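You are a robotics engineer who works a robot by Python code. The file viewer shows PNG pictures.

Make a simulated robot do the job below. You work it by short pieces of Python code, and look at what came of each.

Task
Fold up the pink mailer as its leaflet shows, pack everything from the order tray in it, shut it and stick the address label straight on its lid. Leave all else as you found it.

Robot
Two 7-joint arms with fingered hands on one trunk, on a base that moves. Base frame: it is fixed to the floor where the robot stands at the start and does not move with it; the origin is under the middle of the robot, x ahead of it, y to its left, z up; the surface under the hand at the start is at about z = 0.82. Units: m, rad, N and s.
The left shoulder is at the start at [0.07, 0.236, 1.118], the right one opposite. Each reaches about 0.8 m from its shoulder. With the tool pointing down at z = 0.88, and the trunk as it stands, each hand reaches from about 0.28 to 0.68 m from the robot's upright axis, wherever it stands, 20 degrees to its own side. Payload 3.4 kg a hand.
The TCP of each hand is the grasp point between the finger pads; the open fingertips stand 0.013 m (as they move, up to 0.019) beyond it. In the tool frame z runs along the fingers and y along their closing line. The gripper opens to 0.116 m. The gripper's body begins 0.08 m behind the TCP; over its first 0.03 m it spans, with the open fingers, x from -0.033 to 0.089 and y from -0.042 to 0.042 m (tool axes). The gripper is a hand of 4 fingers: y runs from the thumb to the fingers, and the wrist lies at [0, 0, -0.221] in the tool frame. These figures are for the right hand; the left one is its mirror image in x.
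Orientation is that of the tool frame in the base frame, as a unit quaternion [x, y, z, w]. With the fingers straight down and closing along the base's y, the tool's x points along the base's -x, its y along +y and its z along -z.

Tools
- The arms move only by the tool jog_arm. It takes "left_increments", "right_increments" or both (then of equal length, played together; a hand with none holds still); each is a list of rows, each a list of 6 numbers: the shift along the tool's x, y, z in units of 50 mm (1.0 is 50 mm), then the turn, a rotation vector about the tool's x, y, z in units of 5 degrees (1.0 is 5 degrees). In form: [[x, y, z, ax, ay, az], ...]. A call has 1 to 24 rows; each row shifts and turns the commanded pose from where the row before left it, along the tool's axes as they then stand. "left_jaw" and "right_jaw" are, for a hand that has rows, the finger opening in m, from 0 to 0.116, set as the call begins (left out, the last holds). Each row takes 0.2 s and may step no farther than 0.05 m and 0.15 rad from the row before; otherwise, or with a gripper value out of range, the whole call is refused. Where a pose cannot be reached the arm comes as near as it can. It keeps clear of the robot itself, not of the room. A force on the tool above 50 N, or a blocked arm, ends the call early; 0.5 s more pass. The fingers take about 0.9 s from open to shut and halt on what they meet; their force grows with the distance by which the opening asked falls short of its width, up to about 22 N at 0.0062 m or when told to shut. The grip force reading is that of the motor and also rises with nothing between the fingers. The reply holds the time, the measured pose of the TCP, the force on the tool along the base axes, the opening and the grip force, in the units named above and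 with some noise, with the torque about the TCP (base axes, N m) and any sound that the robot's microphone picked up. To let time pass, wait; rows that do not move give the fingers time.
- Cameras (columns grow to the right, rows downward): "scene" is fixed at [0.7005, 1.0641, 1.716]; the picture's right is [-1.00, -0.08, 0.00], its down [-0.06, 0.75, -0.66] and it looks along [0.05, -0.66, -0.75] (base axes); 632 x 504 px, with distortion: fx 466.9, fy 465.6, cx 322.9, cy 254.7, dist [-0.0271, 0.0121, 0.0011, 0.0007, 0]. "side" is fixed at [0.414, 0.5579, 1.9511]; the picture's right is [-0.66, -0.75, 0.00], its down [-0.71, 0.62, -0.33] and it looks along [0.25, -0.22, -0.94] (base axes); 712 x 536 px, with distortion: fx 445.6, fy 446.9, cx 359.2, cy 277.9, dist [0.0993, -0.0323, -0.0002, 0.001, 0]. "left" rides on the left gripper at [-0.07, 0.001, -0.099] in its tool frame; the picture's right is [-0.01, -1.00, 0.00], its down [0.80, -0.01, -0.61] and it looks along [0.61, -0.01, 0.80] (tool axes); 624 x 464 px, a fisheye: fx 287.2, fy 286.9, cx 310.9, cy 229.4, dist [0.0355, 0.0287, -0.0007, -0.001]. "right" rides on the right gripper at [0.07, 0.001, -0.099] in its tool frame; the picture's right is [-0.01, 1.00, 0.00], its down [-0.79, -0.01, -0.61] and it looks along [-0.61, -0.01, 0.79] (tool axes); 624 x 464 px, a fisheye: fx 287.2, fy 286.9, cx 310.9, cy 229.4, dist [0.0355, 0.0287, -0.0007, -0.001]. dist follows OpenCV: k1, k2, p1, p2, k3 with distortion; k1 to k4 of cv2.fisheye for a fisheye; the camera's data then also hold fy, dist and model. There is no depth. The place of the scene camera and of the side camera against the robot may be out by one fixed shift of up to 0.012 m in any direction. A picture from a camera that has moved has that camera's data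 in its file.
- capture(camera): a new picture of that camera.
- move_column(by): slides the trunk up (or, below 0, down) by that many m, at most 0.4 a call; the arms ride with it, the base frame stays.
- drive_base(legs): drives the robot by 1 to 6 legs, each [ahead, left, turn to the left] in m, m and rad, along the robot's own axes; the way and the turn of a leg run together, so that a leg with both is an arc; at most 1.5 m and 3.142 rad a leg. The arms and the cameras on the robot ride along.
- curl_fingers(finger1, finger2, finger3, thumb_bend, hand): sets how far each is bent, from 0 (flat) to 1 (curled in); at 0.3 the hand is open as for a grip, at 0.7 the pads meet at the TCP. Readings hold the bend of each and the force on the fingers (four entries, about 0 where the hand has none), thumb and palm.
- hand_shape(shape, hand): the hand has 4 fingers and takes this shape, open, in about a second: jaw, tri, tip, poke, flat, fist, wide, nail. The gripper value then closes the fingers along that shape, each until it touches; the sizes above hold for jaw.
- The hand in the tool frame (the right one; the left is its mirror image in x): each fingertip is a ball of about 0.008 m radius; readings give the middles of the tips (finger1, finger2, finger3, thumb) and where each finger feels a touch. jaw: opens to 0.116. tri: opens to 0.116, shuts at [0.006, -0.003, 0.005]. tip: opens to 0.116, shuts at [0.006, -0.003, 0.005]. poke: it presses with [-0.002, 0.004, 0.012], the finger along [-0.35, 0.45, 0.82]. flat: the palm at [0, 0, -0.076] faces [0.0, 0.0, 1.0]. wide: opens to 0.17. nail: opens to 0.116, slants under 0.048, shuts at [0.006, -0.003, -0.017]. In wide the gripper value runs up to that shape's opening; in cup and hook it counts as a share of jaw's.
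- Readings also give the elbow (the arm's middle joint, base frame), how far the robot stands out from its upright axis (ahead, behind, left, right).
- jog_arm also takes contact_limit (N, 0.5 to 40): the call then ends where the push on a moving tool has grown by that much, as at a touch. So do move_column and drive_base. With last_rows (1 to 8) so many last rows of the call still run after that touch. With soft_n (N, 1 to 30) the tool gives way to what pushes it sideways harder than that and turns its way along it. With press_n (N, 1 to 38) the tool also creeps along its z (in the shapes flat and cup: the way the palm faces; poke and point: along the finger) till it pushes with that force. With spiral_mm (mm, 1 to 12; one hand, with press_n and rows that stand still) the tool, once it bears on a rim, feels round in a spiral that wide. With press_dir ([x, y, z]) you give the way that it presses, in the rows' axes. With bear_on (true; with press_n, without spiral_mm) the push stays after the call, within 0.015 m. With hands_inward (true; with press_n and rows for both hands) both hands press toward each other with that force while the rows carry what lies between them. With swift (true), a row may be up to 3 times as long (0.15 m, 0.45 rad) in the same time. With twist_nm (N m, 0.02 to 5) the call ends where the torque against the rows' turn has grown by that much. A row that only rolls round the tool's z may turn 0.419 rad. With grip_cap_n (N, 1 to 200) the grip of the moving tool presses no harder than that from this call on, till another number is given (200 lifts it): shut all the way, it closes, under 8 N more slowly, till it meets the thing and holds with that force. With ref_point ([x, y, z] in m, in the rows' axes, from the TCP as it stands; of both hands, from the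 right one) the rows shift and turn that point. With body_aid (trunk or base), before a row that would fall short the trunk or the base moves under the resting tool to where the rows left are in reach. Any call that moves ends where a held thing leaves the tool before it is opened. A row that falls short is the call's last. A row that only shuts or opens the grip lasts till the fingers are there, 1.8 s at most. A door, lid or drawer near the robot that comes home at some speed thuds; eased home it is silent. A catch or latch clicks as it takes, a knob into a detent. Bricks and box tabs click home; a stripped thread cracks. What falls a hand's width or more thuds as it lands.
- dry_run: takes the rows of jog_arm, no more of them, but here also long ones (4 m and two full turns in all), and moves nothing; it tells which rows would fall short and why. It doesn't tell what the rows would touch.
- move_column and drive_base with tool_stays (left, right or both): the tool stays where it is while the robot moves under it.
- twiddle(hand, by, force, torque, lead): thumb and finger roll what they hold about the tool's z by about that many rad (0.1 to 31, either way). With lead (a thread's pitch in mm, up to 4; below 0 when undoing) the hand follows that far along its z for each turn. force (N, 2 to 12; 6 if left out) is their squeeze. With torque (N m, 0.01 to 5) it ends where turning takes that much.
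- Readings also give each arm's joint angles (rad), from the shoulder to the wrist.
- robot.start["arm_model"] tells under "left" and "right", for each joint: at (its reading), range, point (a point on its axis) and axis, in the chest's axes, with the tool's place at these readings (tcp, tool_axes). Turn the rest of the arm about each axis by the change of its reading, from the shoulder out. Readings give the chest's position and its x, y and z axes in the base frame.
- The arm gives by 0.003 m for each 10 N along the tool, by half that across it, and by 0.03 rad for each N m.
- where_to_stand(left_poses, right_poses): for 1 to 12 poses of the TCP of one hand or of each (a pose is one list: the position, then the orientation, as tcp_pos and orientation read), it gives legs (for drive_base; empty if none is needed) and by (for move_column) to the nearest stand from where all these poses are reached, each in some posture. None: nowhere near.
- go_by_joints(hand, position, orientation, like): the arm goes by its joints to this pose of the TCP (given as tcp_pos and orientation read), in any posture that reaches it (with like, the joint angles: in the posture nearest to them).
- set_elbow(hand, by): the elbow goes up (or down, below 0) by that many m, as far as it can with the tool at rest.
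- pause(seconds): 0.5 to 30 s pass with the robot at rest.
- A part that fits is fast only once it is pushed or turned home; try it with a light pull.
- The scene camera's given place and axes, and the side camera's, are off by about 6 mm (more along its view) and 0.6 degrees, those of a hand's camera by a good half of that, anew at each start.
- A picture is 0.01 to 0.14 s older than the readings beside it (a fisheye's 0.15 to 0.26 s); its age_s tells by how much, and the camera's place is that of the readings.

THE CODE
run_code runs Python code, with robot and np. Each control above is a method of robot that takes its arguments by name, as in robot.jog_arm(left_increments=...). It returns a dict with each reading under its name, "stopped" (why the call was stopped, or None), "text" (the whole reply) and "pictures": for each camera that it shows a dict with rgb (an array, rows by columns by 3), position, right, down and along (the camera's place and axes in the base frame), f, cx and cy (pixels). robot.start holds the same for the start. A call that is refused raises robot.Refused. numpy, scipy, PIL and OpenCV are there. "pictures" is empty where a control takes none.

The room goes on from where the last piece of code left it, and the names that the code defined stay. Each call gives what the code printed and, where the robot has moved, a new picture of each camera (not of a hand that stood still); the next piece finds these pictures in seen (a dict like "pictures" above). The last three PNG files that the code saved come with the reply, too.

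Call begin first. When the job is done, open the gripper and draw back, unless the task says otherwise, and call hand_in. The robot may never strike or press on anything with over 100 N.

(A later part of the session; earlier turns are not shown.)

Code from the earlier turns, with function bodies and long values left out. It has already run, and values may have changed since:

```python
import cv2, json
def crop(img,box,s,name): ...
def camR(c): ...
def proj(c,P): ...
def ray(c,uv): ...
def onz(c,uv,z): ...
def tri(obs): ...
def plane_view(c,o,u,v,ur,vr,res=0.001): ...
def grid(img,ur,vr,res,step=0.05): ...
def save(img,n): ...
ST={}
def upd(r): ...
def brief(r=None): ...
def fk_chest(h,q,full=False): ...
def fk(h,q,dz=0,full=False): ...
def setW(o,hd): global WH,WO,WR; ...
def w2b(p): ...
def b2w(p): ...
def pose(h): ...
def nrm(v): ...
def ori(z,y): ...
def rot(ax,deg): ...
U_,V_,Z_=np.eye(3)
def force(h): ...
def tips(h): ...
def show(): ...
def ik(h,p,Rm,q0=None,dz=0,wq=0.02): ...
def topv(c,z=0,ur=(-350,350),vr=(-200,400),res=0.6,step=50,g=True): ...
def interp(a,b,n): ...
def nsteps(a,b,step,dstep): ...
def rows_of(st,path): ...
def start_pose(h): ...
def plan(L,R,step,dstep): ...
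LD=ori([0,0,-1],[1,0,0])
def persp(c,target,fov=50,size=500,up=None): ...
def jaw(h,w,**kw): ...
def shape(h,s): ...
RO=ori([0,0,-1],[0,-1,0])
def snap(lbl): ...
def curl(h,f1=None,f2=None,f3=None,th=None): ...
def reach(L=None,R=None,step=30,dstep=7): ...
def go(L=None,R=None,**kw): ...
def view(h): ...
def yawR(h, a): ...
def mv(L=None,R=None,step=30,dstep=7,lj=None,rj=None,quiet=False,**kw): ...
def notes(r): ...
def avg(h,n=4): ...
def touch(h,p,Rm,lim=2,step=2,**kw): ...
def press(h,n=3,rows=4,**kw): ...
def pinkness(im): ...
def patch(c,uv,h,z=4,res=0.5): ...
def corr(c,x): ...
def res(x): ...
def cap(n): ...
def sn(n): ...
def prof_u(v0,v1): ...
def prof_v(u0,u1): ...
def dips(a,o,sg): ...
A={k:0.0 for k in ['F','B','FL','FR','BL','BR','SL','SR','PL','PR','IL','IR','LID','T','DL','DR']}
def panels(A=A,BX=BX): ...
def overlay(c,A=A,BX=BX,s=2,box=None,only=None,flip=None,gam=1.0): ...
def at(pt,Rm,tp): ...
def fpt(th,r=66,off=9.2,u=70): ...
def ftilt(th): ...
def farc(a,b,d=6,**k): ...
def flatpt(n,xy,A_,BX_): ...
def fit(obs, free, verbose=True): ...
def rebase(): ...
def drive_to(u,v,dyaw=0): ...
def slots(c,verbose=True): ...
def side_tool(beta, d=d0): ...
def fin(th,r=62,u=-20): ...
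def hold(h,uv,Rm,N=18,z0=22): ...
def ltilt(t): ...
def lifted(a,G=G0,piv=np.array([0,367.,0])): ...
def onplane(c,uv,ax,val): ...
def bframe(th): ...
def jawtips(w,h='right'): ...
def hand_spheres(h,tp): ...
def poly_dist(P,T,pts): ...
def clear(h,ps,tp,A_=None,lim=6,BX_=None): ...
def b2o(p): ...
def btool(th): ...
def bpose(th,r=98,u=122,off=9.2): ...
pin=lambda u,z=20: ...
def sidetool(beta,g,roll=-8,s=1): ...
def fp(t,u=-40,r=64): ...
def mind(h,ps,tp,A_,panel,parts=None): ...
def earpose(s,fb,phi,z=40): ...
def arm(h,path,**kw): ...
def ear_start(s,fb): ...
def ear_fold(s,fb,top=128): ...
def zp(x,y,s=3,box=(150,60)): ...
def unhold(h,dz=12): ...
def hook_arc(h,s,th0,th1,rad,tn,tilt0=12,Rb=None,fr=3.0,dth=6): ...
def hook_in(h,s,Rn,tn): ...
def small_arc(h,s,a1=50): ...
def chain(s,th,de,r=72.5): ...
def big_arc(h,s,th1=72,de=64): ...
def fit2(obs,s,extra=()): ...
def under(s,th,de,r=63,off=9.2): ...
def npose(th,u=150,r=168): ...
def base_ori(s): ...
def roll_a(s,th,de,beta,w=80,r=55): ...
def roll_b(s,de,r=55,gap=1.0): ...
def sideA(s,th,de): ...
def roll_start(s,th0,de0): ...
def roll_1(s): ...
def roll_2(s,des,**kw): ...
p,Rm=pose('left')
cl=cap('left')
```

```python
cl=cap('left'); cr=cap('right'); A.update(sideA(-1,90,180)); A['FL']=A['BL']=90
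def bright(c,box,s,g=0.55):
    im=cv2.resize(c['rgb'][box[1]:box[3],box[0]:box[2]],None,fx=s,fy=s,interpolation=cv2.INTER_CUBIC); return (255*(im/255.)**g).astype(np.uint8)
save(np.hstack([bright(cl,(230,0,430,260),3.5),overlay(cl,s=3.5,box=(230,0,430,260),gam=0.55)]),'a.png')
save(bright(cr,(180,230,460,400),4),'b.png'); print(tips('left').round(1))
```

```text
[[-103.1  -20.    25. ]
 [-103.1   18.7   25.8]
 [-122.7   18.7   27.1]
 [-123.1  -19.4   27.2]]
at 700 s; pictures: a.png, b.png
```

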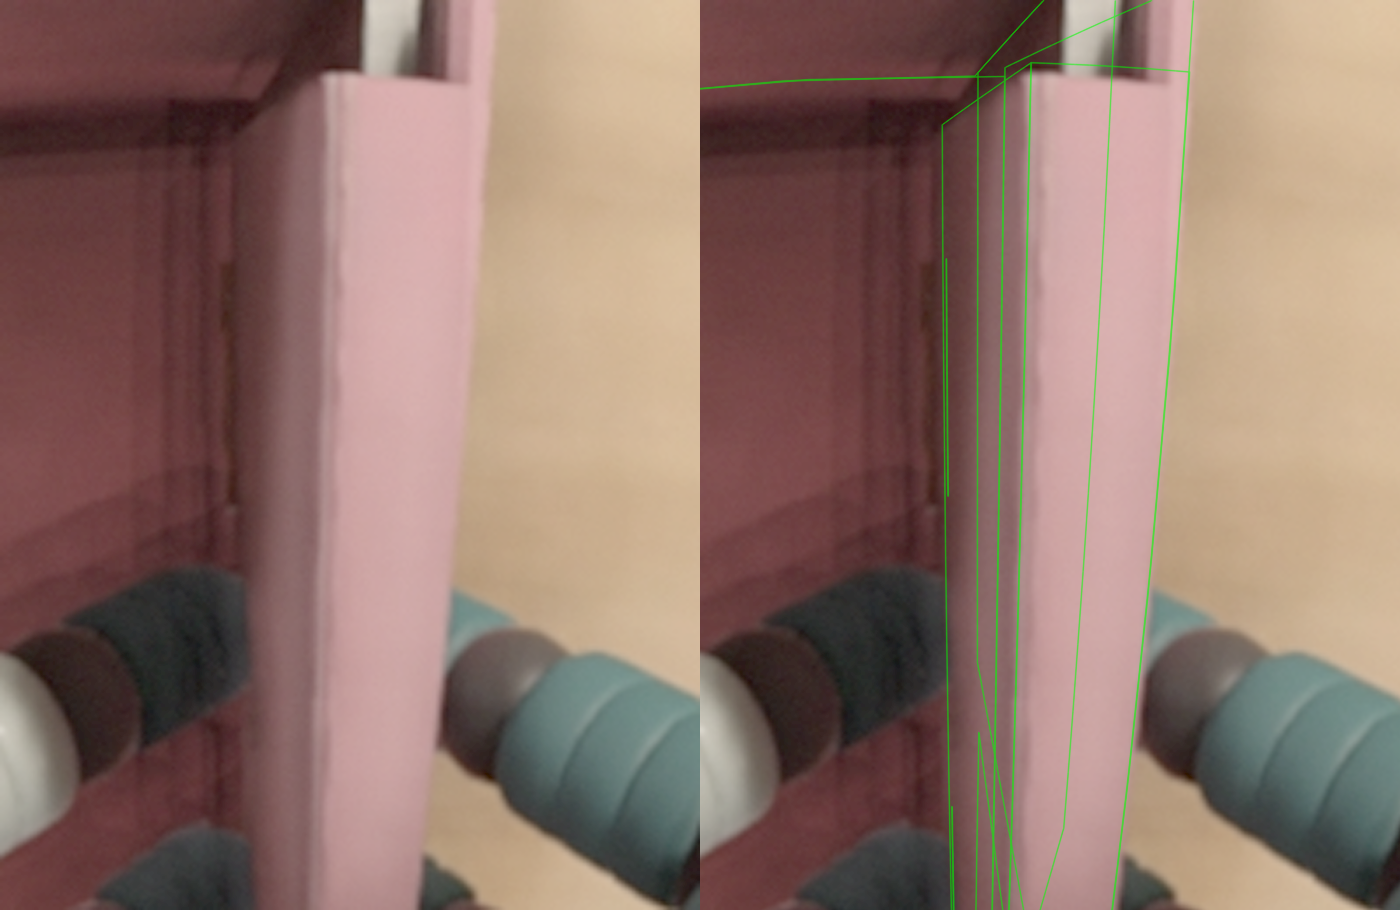

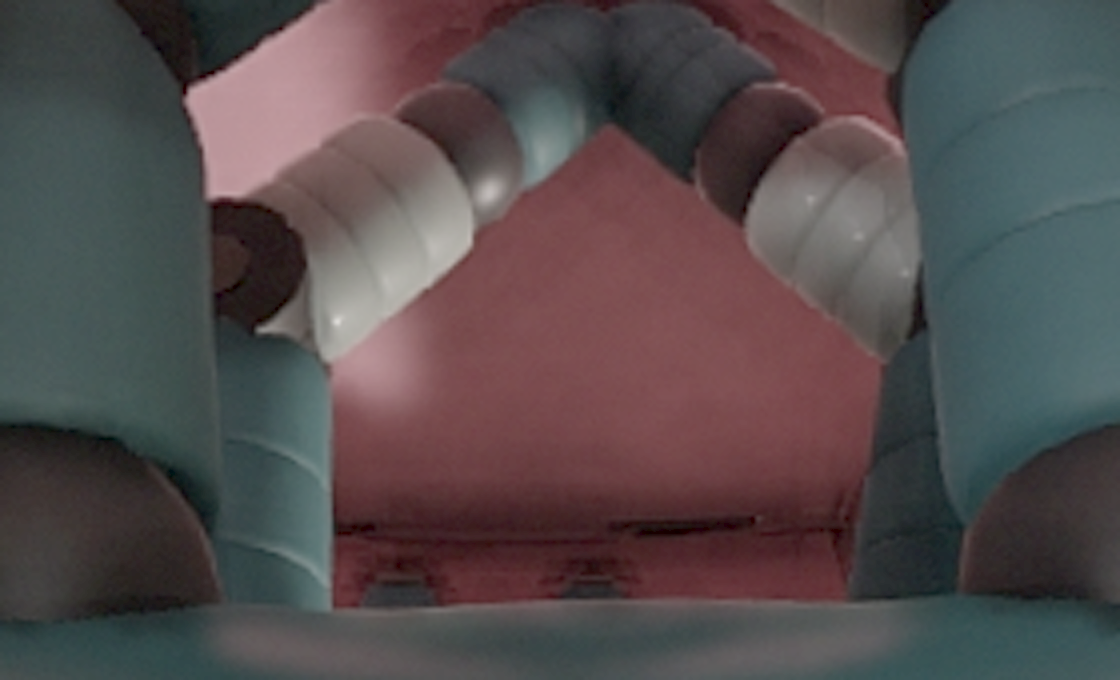

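```python
r=jaw('l',22); print(notes(r),ST['left_grip_width'],ST['left_finger forces'])
r=upd(robot.pause(seconds=0.5)); print(notes(r),ST['left_grip_width'],ST['left_finger forces'])
r=jaw('l',40); r=upd(robot.pause(seconds=1)); print(notes(r),ST['left_grip_width'],ST['left_finger forces'])
cl=cap('left'); save(overlay(cl,s=3,box=(200,0,460,400),gam=0.55),'a.png')
```

```text
[] 0.0227 [0.9, 0.6, 1.1, 0.1, 1.3, 0.0]
[] 0.0226 [1.1, 0.9, 1.7, 0.1, 1.9, 0.0]
[] 0.0401 [0.5, 0.2, 0.1, 0.0, 0.0, 0.0]
at 705 s; pictures: scene, left, side, a.png
```

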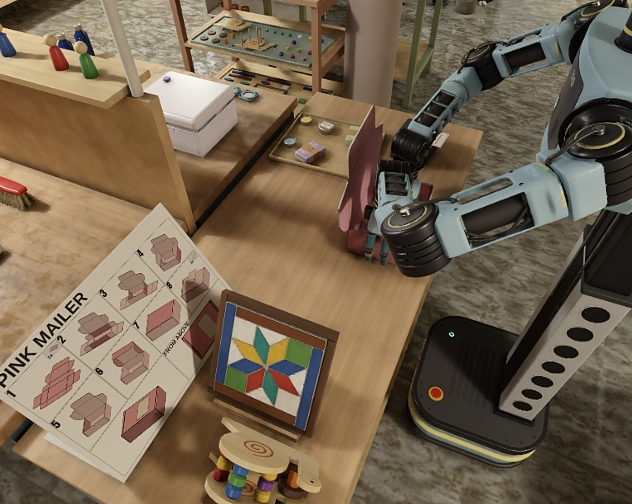

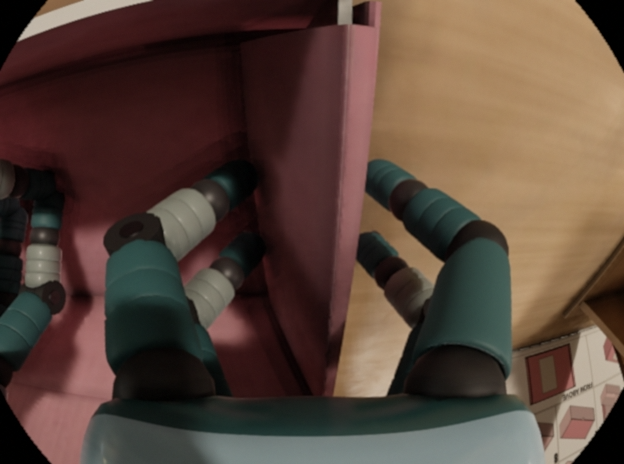

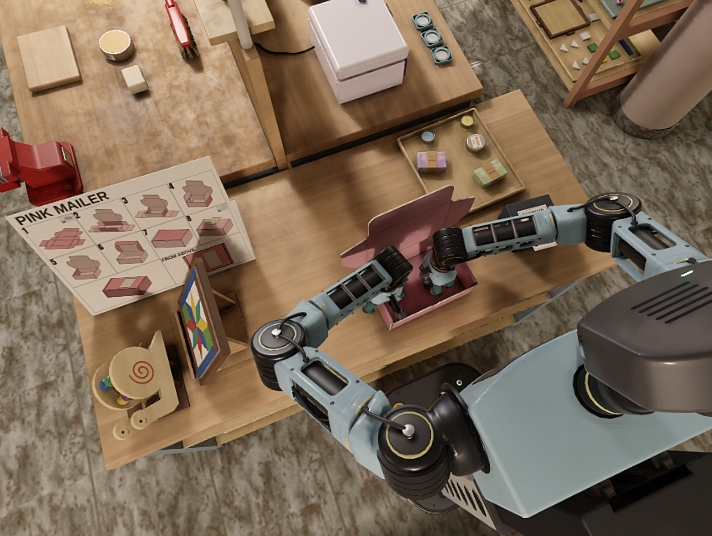

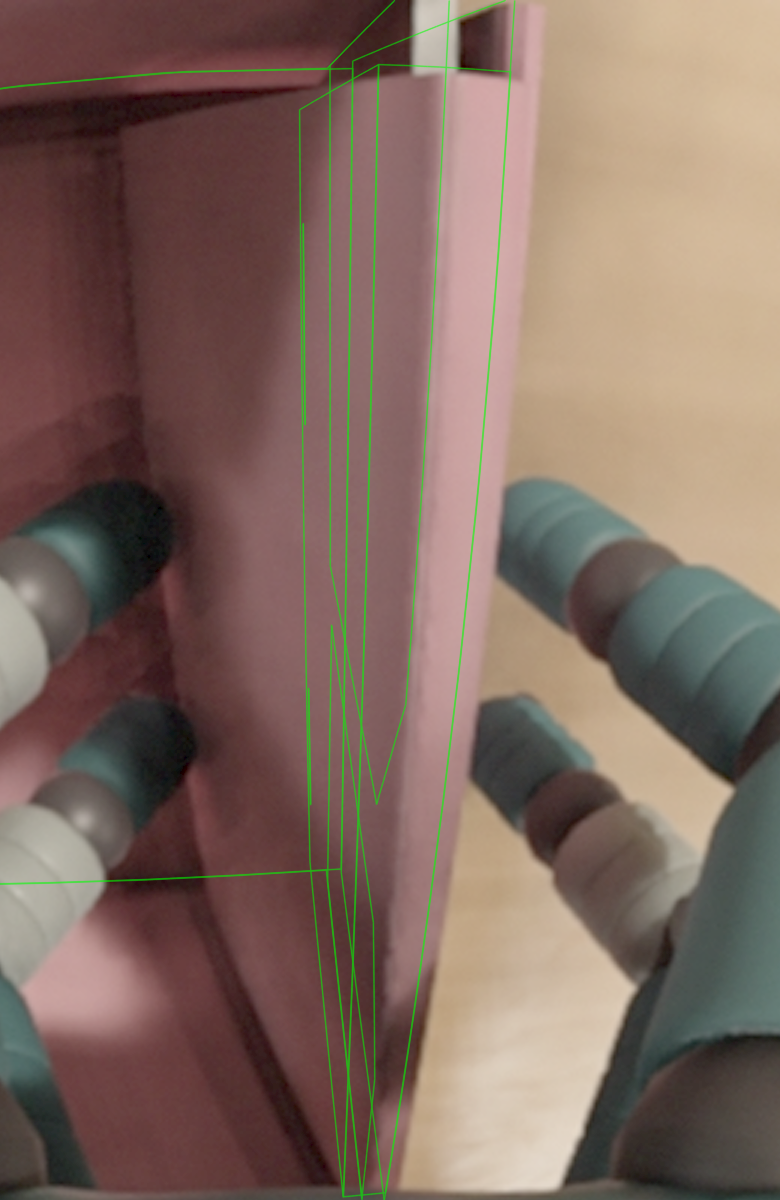

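```python
def tipgap(h): t=np.array(ST[h+'_fingertips'])*1000; return round(float((t[0,1]+t[1,1]-t[2,1]-t[3,1])/2),1)
Rq=rot(V_,-6)@LD
mv(L=[([-112,0,33],Rq)],step=3)
r=jaw('l',28,grip_cap_n=7); print(notes(r),tipgap('left'),ST['left_finger forces'])
r=jaw('l',0,grip_cap_n=7); print(notes(r),tipgap('left'),ST['left_finger forces'])
r=upd(robot.pause(seconds=1)); print(notes(r),tipgap('left'),ST['left_finger forces'],force('left').round(1))
a=bright(cap('left'),(230,0,430,260),3)
done='click' in r['text']
save(a,'a.png')
```

```text
l p [-113.    -0.    33.2] err [-1.  -0.   0.2] 0.2deg F [0.9 0.6 0.8] w 40.0 ff [0.4, 0.2, 0.0, 0.1, 0.0, 0.0] q [ 1.06  0.72 -1.69  1.81 -2.03  1.14  2.78]
[] 47.3 [0.5, 0.2, 0.0, 0.0, 0.0, 0.0]
[] 25.3 [2.0, 1.6, 3.5, 0.0, 6.3, 0.0]
[] 24.9 [1.9, 1.8, 3.7, 0.0, 6.7, 0.1] [-7.5  0.5  0.3]
at 710 s; pictures: scene, left, side, a.png
```

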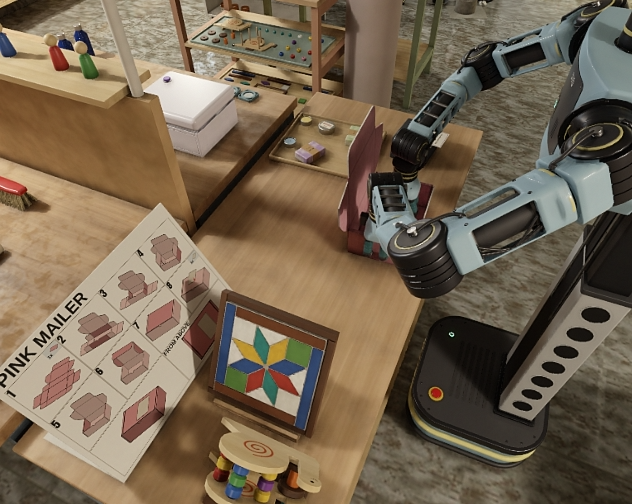

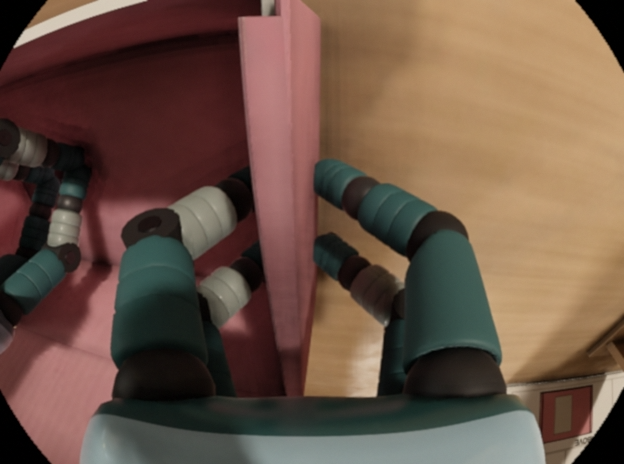

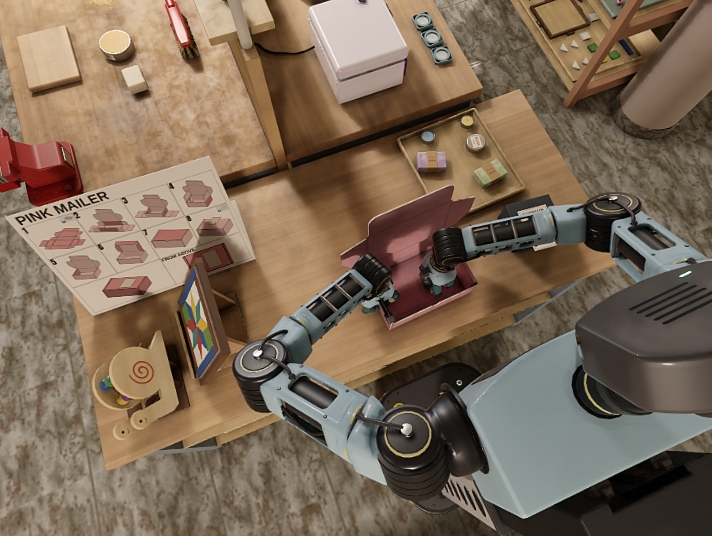

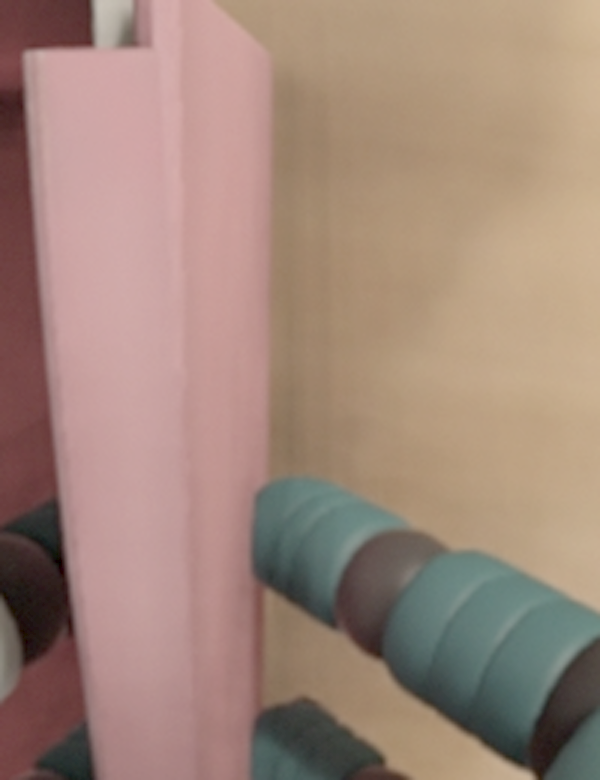

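```python
for d in ([-1.5,0,0],[-1,0,-1],[0,0,-1.2],[0,0,-1.2],[0,0,-1.2],[0,0,-1.2]):
    p,Rm=pose('left'); r=mv(L=[(p+d,Rm)],step=1,quiet=True); r2=upd(robot.pause(seconds=0.5))
    print(pose('left')[0].round(1),tipgap('left'),ST['left_finger forces'],force('left').round(1),notes(r2))
    if 'click' in r['text']+r2['text'] or force('left')[2]>14: break
save(bright(cap('right'),(180,230,460,400),3),'b.png')
```

```text
[-117.2   -0.9   31. ] 24.1 [2.4, 2.0, 3.5, 0.0, 6.8, 0.1] [-5.6  0.1 -0.5] []
[-117.1   -0.9   30.8] 24.0 [2.3, 1.9, 3.5, 0.0, 6.7, 0.0] [-6.5 -0.2  0.4] []
[-117.3   -1.    30.6] 23.5 [2.3, 1.9, 2.8, 0.1, 6.2, 0.0] [-4.3 -0.8 -0.4] []
[-117.6    0.2   30.3] 23.5 [2.4, 2.1, 2.7, 0.0, 6.4, 0.0] [-6.3  0.2  0.7] []
[-117.6    0.1   30. ] 23.5 [2.4, 2.0, 3.0, 0.0, 6.9, 0.0] [-5.9  0.8  2.5] []
[-117.2    0.1   30.3] 23.3 [2.5, 2.0, 3.1, 0.0, 7.5, 0.1] [-6.5 -0.3  4.7] []
at 716 s; pictures: scene, side, b.png
```

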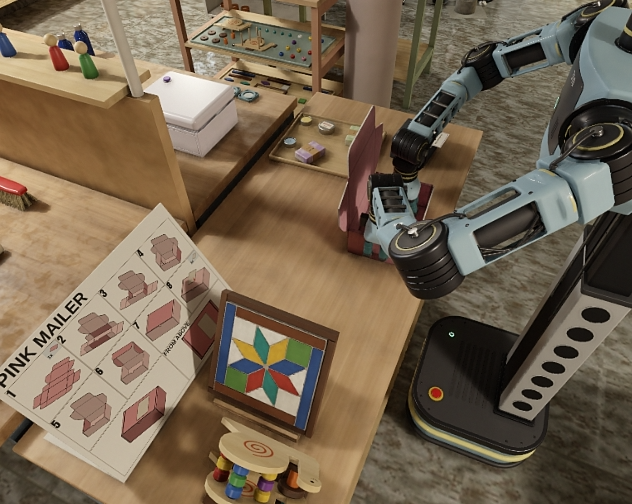

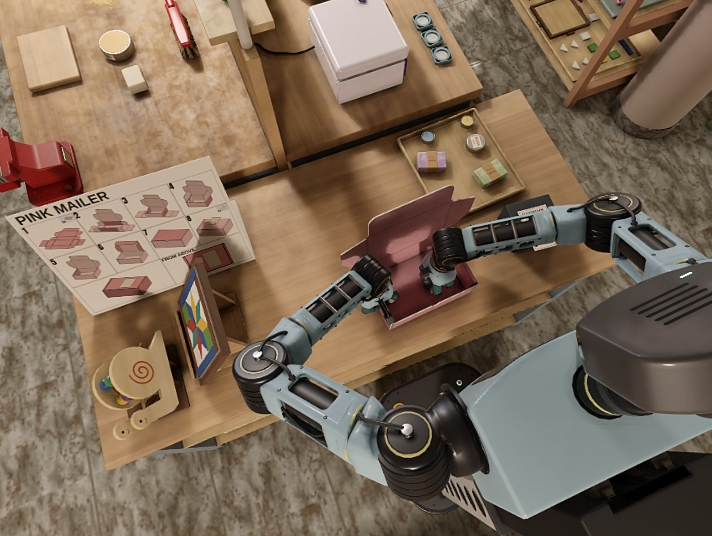

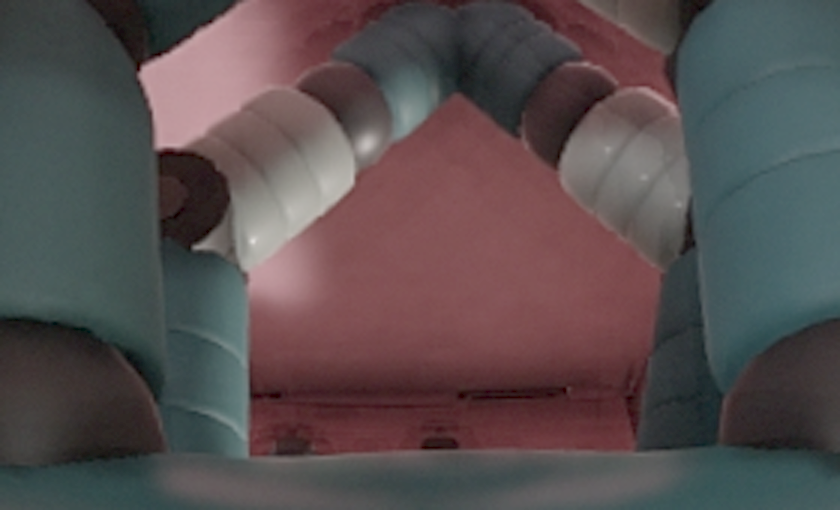

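```python
p,Rm=pose('left'); mv(L=[(p+[0,0,2.0],Rm)],step=1)
p,Rm=pose('right'); go(R=[(p+[0,0,25],Rm),([40,-8,110],RO)],step=10,quiet=True); jaw('r',90)
Rv=rot(V_,15)@RO
go(R=[([10,0,75],Rv)],step=10) if not clear('r',(np.array([10,0,75.]),Rv),jawtips(90),lim=3) else print(clear('r',(np.array([10,0,75.]),Rv),jawtips(90),lim=3))
upd(robot.pause(seconds=0.5)); cr=cap('right'); print(force('left'),ST['left_finger forces'],tipgap('left'))
im=persp(cr,[-110,0,40],65,1000); save((255*(im/255.)**0.6).astype(np.uint8),'a.png')
```

```text
l p [-117.1    0.    30.6] err [ 0.1 -0.1 -1.7] 0.2deg F [-7.4  1.3  2.3] w 11.9 ff [2.4, 1.8, 3.4, 0.0, 7.7, 0.0] q [ 1.05  0.73 -1.69  1.8  -2.04  1.14  2.77]
  r p [10.8  4.8 74.7] err [ 0.8  4.8 -0.3] 0.5deg F [-0.7 -0.9  0.1] w 91.2 ff [0.1, 0.0, 0.0, 0.0, 0.0, 0.0] q [ 0.94  0.49 -1.44  1.74 -2.06  1.24  1.19]
[0.1377 0.2471 1.7   ] [3.1, 3.0, 1.6, 0.0, 4.3, 0.1] 21.9
at 723 s; pictures: scene, right, left, side, a.png
```

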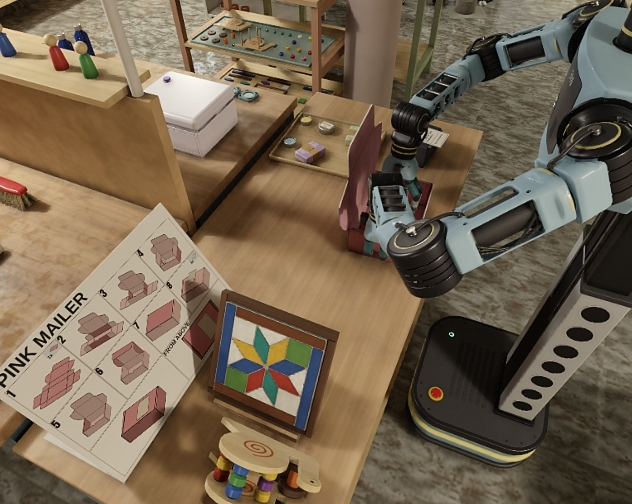

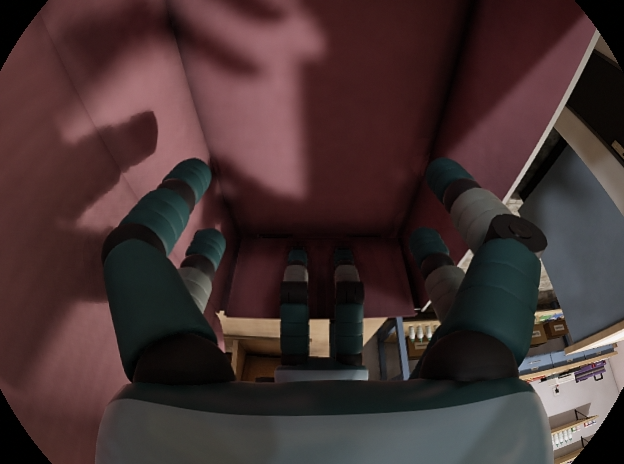

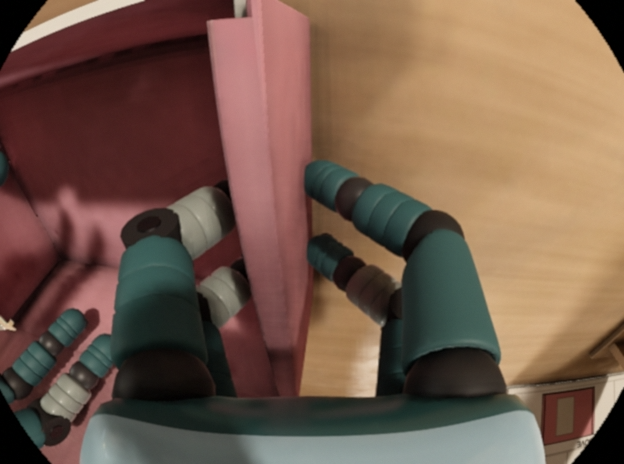

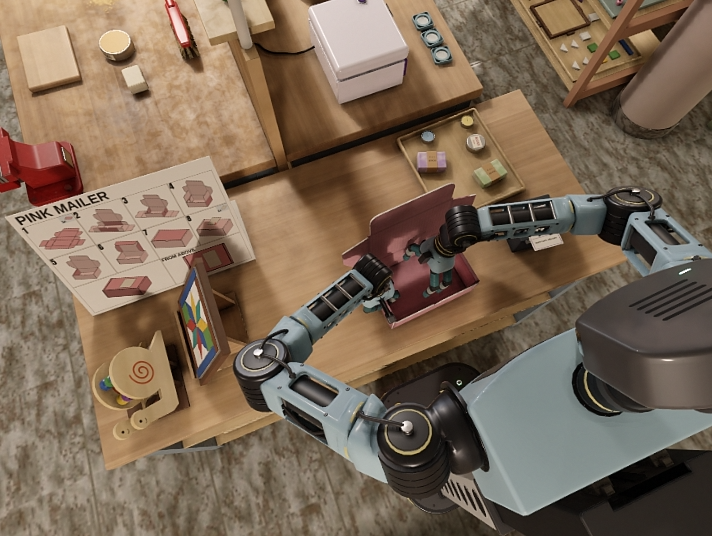

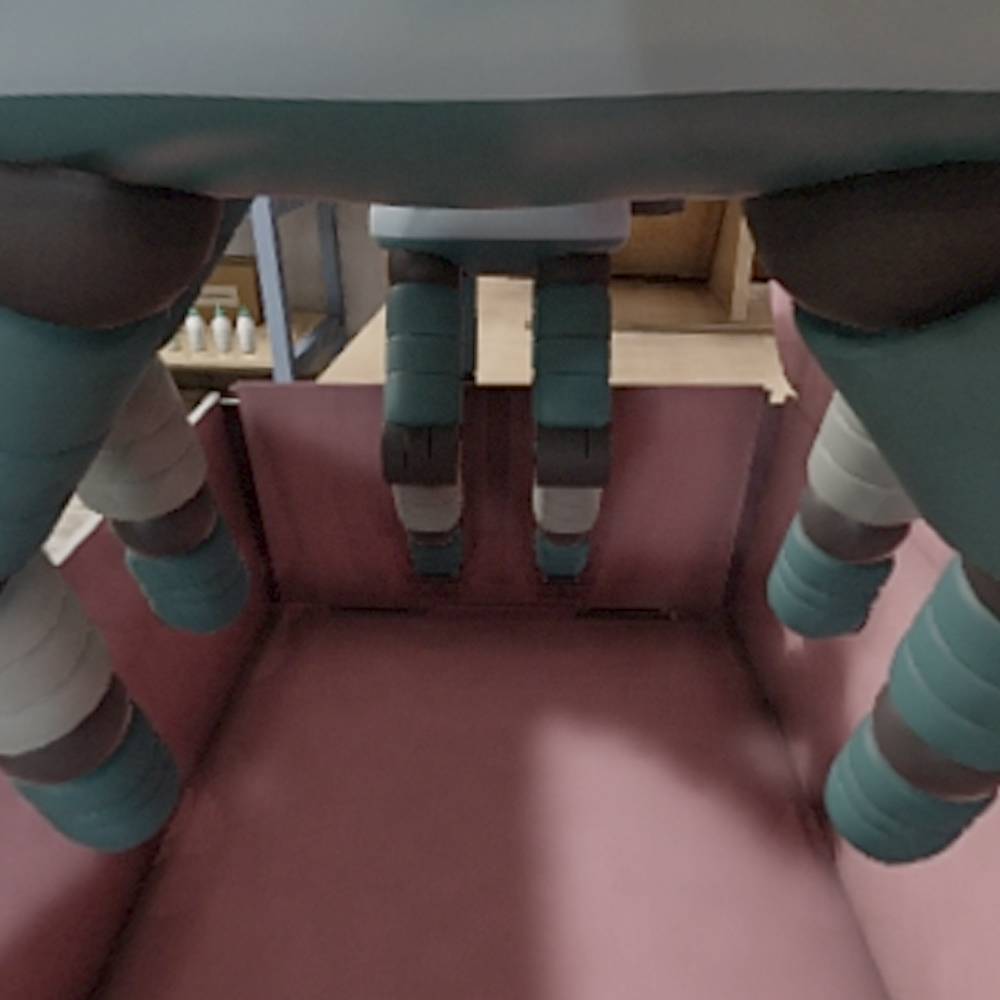

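```python
go(R=[([60,-10,130],Rv),([150,-15,150],Rv)],step=15,quiet=True)
r=jaw('l',0,grip_cap_n=200); r=upd(robot.pause(seconds=0.5)); print(notes(r),tipgap('left'),ST['left_finger forces'],force('left').round(1))
p0,R0=pose('left'); t=tips('left'); o0=t[2:].mean(0); to=R0.T@(o0-p0); print(t.round(1))
for ph in (5,10,15,20,25):
    Q=rot(V_,ph)@R0
    r=mv(L=[at(o0+[0,0,4*np.radians(ph)],Q,to)],step=2,dstep=1.5,quiet=True); r2=upd(robot.pause(seconds=0.5))
    print(ph,tips('left')[[0,2]].round(1).tolist(),ST['left_finger forces'],force('left').round(1),notes(r2))
    if 'click' in r['text']+r2['text'] or force('left')[2]>30: break
cr=cap('right'); im=persp(cr,[-110,0,40],45,800); save((255*(im/255.)**0.6).astype(np.uint8),'a.png')
```

```text
[] 19.3 [18.3, 16.1, 15.3, 0.0, 19.1, 0.0] [ 0.3 -0.1  0.2]
[[ -98.7  -20.    29.1]
 [-100.5   18.2   30. ]
 [-119.4   17.5   28.3]
 [-118.3  -20.4   28.2]]
5 [[-99.1, -19.4, 28.2], [-120.6, 19.2, 27.6]] [18.8, 16.6, 16.0, 0.0, 19.2, 0.1] [ 0.5  0.4 -0.8] []
10 [[-99.8, -19.2, 26.8], [-121.1, 19.6, 28.0]] [19.1, 17.0, 16.1, 0.1, 20.0, 0.0] [ 0.7 -1.5  0.4] []
15 [[-100.7, -21.7, 27.8], [-121.1, 17.1, 30.5]] [18.5, 16.7, 16.1, 0.0, 19.4, 0.1] [ 0.3 -0.4  0.8] []
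20 [[-104.4, -17.8, 26.2], [-124.9, 20.3, 30.0]] [19.6, 18.3, 16.9, 0.0, 20.6, 0.1] [-0.   0.8 -0.3] []
25 [[-99.9, -20.9, 25.4], [-119.9, 16.3, 28.6]] [22.4, 18.1, 18.8, 0.0, 22.2, 0.0] [-1.1 -0.4  1. ] []
at 737 s; pictures: scene, right, left, side, a.png
```

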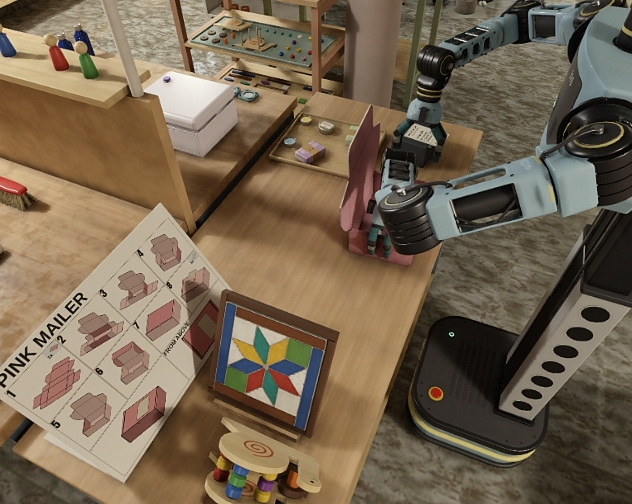

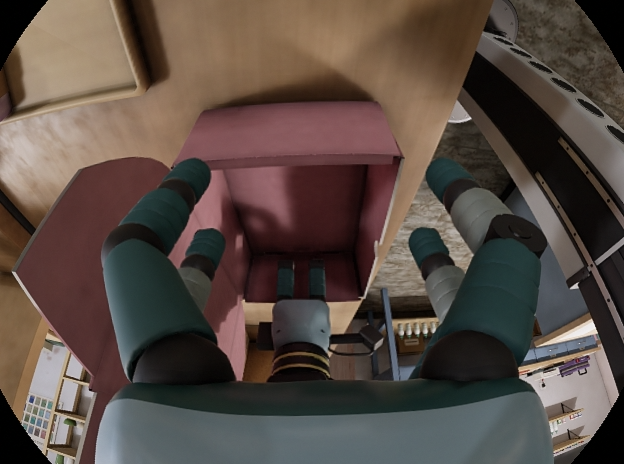

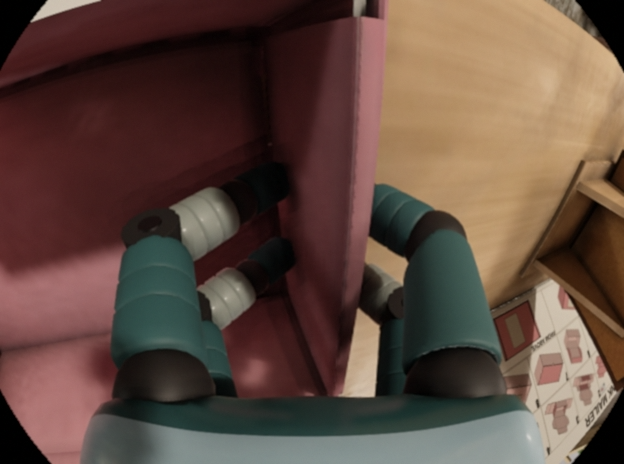

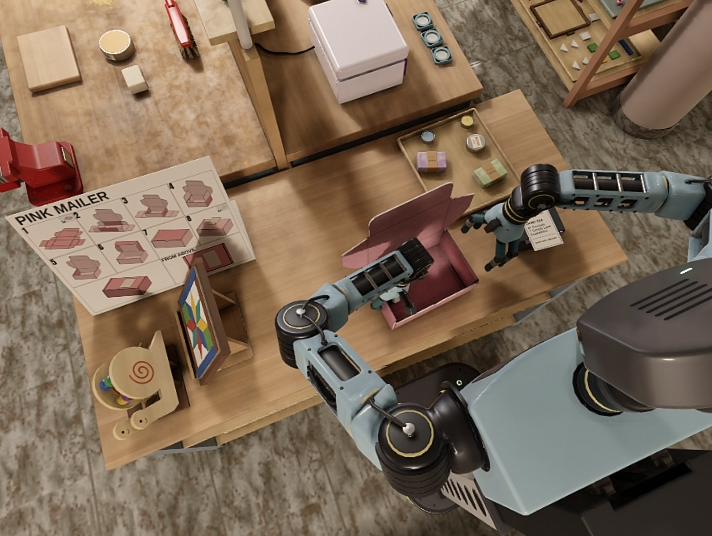

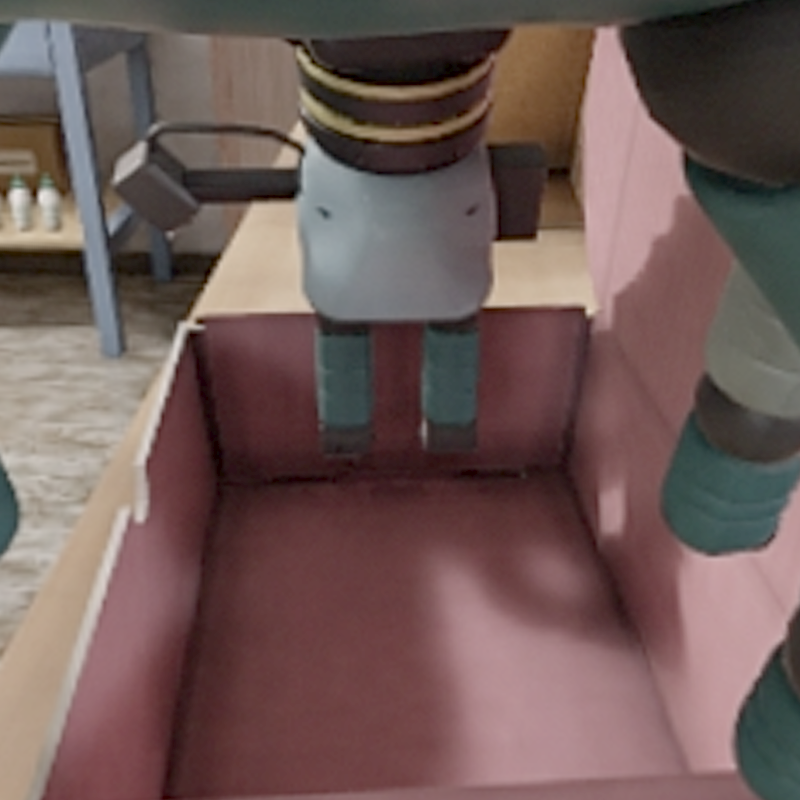

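```python
_hs=hand_spheres
def hand_spheres(h,tp):
    s=1 if h=='right' else -1
    return _hs(h,tp)+[('block',np.array([-s*40,0,z],float),13) for z in (-115,-132)]+[('cam',np.array([s*86,0,-116.]),16)]
Rq=rot(U_,36)@LD
for z in (40,31):
    ps=(np.array([-107,14,z],float),Rq); print(clear('l',ps,jawtips(26,'left'),lim=8),ik('left',*ps,wq=0.005))
cl=cap('left'); save(overlay(cl,s=1.5,gam=0.6),'a.png')
print(reach(L=[([-110,0,34],LD),([-107,14,42],Rq)]))
```

```text
{'thtip-FL': 6, 'f3tip-BL': 4, 'thtip-BL': 5, 'f3tip-SL': 1, 'f3dist-SL': 6, 'thtip-SL': 1, 'thdist-SL': 6, 'f3tip-IL': 8, 'thtip-IL': 8} (array([ 0.7023,  0.7378, -1.4847,  2.0081, -2.8423,  1.2882,  2.982 ]), np.float64(2.845656833805511), np.float64(9.238924316694058))
{'f1tip-base': 6, 'thtip-FL': 6, 'palm-FL': 6, 'f3tip-BL': 4, 'thtip-BL': 5, 'f3tip-SL': 1, 'f3dist-SL': 6, 'thtip-SL': 1, 'thdist-SL': 6, 'palm-SL': 4, 'palm-PL': 4, 'f3tip-IL': 8, 'thtip-IL': 8, 'palm-IL': 4, 'f1tip-table': 8, 'thtip-table': 8} (array([ 0.6996,  0.7288, -1.495 ,  1.9789, -2.8423,  1.2659,  2.982 ]), np.float64(2.95514635707502), np.float64(9.710211438561434))
DRY: left hand would fall short: row 8, 9 (row 8: joint 5, 7 at its end (1 is at the shoulder); short by 0.0 m and 0.052 rad; another posture of the arm reaches the last pose; with body_aid the robot looks for a place from which the rows are in reach)
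left fingertips at the last pose, as now bent (base frame): [[0.61, 0.278, 0.851], [0.64, 0.27, 0.873], [0.647, 0.288, 0.871], [0.616, 0.296, 0.85]]
False
at 737 s; pictures: scene, side, a.png
```

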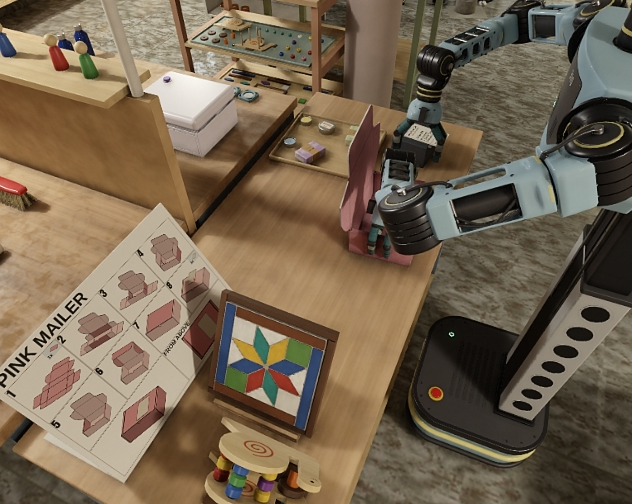

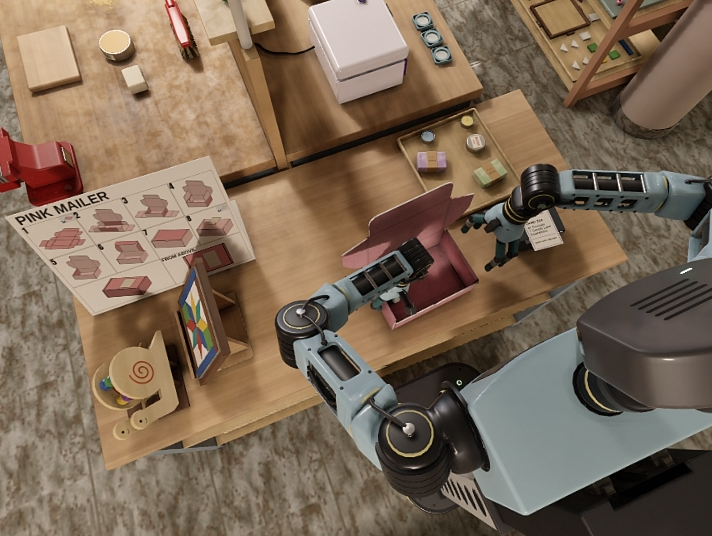

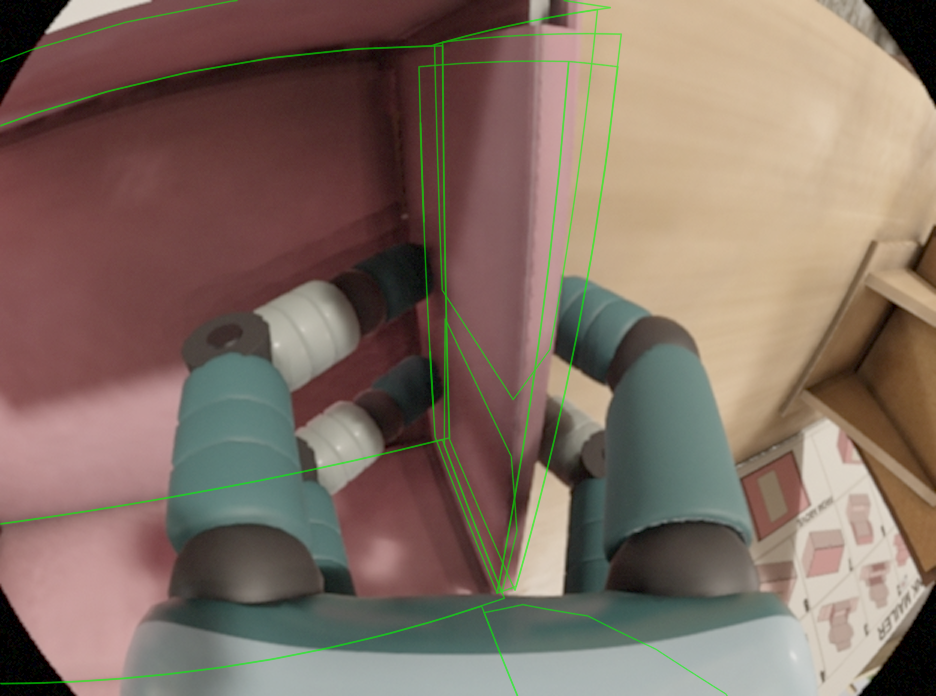

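```python
for dz in (-0.16,-0.1,-0.05,0,0.05,0.1):
    q,e1_,e2_=ik('left',np.array([-105,10,31.]),Rq,dz=dz,wq=0.005); print(dz,q.round(2),round(e1_,1),round(e2_,1))
cr=cap('right'); save(overlay(cr,s=3,box=(150,80,450,330),gam=0.6),'a.png'); print(ST['trunk travel left (down, up)'])
```

```text
-0.16 [ 0.76  0.77 -1.28  2.4  -2.81  1.69  2.98] 0.0 0.0
-0.1 [ 0.72  0.78 -1.36  2.27 -2.84  1.53  2.98] 1.4 3.9
-0.05 [ 0.71  0.77 -1.43  2.14 -2.84  1.4   2.98] 2.4 7.2
0 [ 0.69  0.73 -1.49  1.99 -2.84  1.27  2.98] 3.1 10.1
0.05 [ 0.68  0.66 -1.55  1.81 -2.84  1.15  2.98] 3.5 12.4
0.1 [ 0.65  0.58 -1.59  1.61 -2.84  1.02  2.98] 3.8 14.2
[-0.806, 0.134]
at 737 s; pictures: a.png
```

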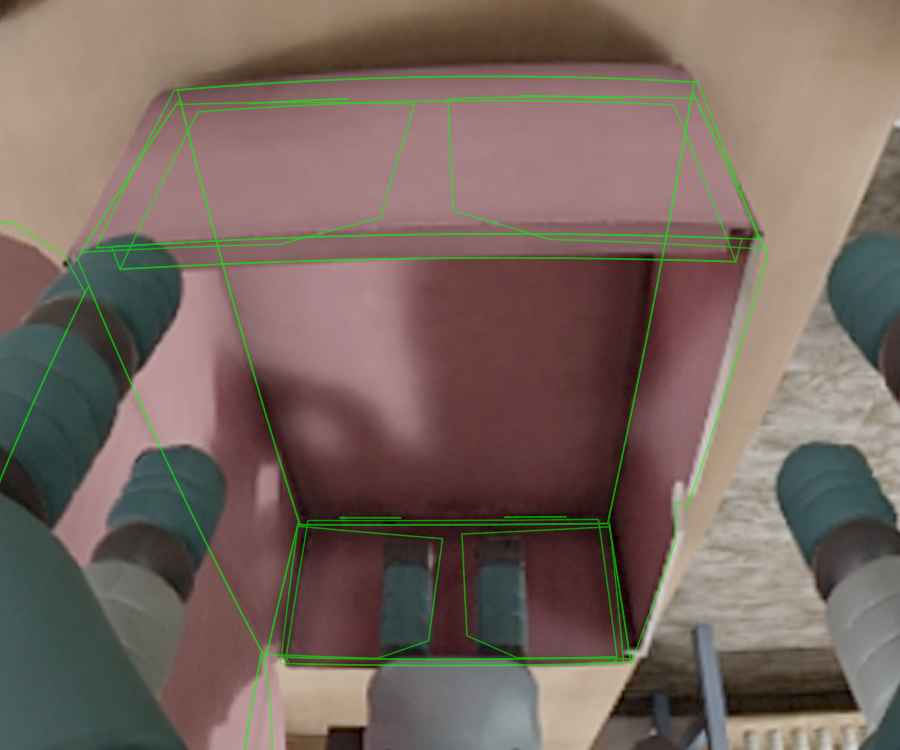

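```python
jaw('l',0,grip_cap_n=5)
mv(L=[at(o0+[0,0,0.5],rot(V_,ph)@R0,to) for ph in (20,13,6)],step=3,dstep=2.5)
r=upd(robot.move_column(by=-0.14,tool_stays='both')); print(notes(r)); show()
upd(robot.pause(seconds=0.5)); cr=cap('right'); save(overlay(cr,s=3,box=(150,80,450,330),gam=0.6),'a.png')
```

```text
l p [-116.    -1.1   29.1] err [-0.5 -0.1 -1.7] 0.5deg F [-0.1 -0.4 -0.7] w 9.5 ff [2.1, 1.8, 1.2, 0.0, 2.6, 0.0] q [ 1.06  0.66 -1.7   1.78 -2.09  1.26  2.84]
[]
t 742.7 stopped None chestz 1.1585
  l p [-116.3   -0.2   29.8] z [-0.01  0.   -1.  ] y [ 1.    0.01 -0.01] F [0.  0.  0.3] w 9.0 jaw ff [2.7, 1.7, 1.4, 0.0, 2.8, 0.1] q [ 1.3   0.77 -1.56  2.05 -1.83  1.51  2.9 ]
  r p [149.5 -16.8 148.7] z [-0.26 -0.01 -0.97] y [ 0.   -1.    0.01] F [-1.2 -0.9 -0.3] w 91.2 jaw ff [0.0, 0.0, 0.0, 0.1, 0.1, 0.0] q [ 1.24  1.   -1.12  2.18 -1.5   1.58  1.11]
at 743 s; pictures: scene, left, side, a.png
```

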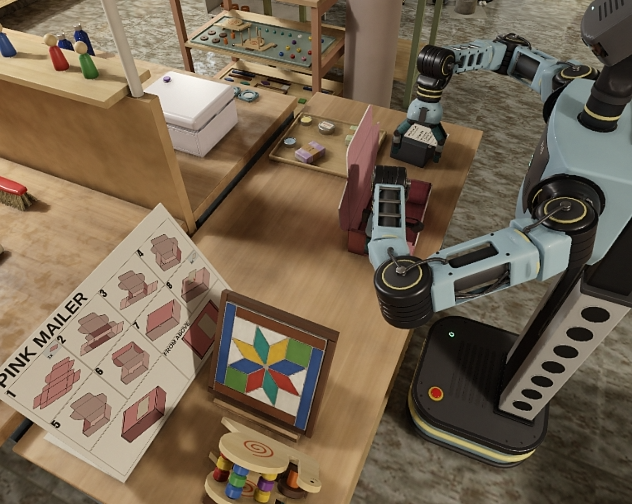

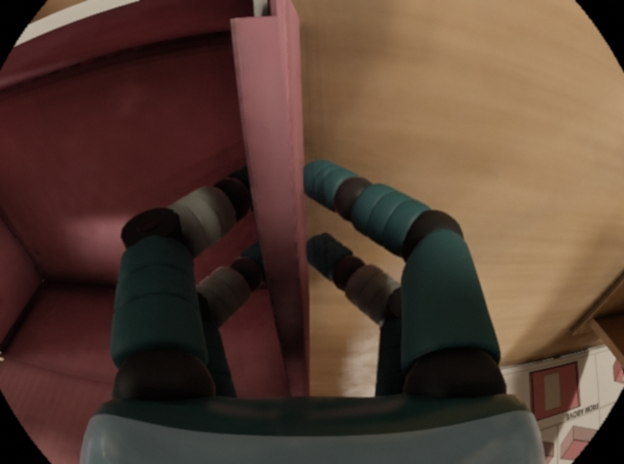

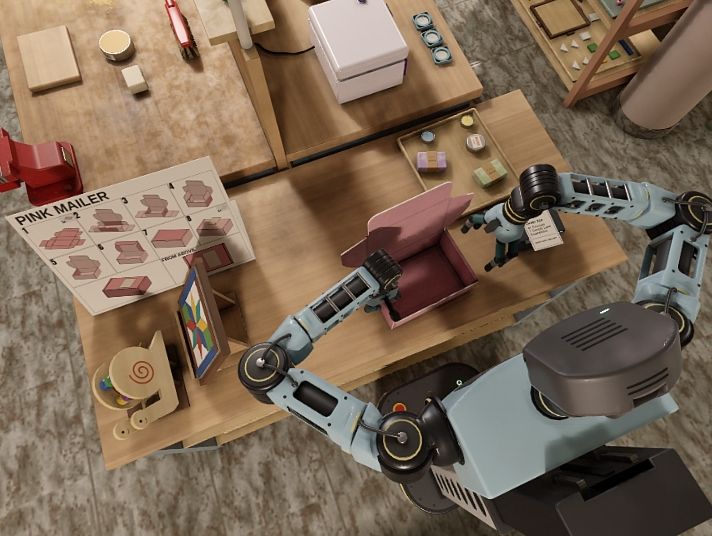

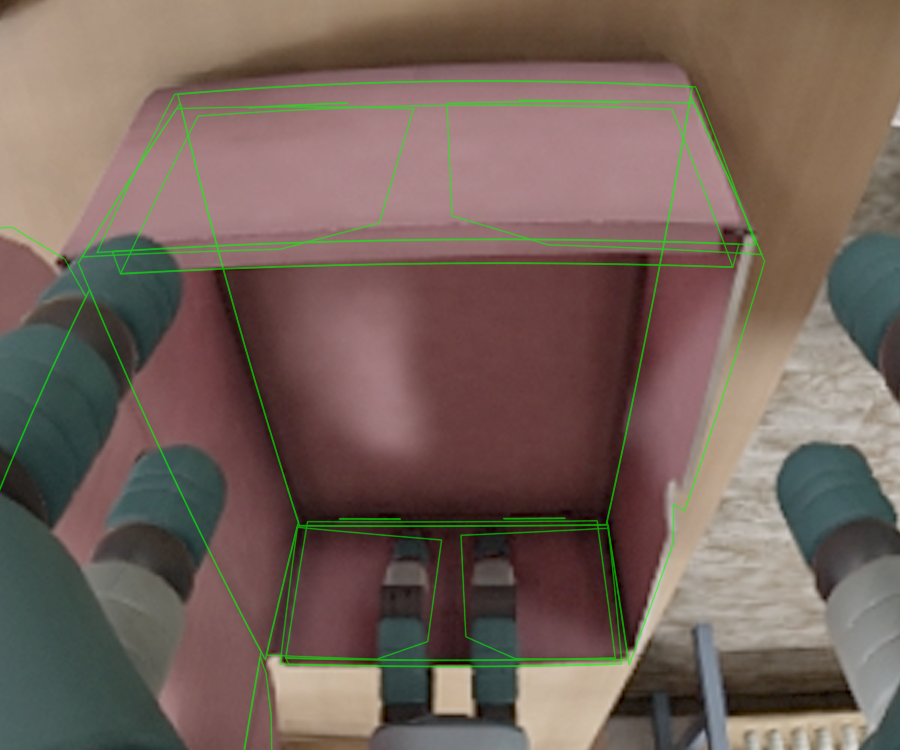

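```python
bx=(150,80); cl=cap('left')
fit([(cr,'base',(119,77),zp(151,91,3,bx)),(cr,'base',(119,-77),zp(680,65,3,bx)),(cr,'F',(114.7,-152.5),zp(748,232,3,bx)),(cr,'F',(-114.7,-152.5),zp(632,655,3,bx)),(cl,'SL',(-192.5,-73),(282,15))],['u','v','yaw','F'])
rebase(); print(tips('left').round(1))
go(R=[([50,-8,125],RO)],rj=0,quiet=True); jaw('r',0)
hold('r',(50,-8),RO,N=15)
r=jaw('l',26,grip_cap_n=3); upd(robot.pause(seconds=0.5)); print(tips('left').round(1),ST['left_finger forces'])
Rq=rot(U_,33)@LD
print(reach(L=[([-107,0,34],LD),([-107,10,42],Rq),([-107,10,26],Rq)]))
```

```text
{'u': 3.4, 'v': 2.6, 'yaw': 1.7, 'F': 86.8} res [0.8 0.8 2.9 1.3 0.6]
[[-101.8  -18.5   25.2]
 [-102.5   19.6   26.3]
 [-125.    19.9   27.3]
 [-124.8  -19.2   26.9]]
  press>> [] [49.2 -8.1 14.8] [ 2.2  0.2 15.9] [0.0, 0.0, 0.1, 0.0, 0.0, 0.0]
[[ -97.8  -19.5   24.4]
 [ -97.    18.5   23.9]
 [-140.    19.5   25. ]
 [-141.1  -18.9   25.8]] [1.3, 0.1, 0.1, 0.0, 0.0, 0.0]
True
at 752 s; pictures: scene, right, left, side
```

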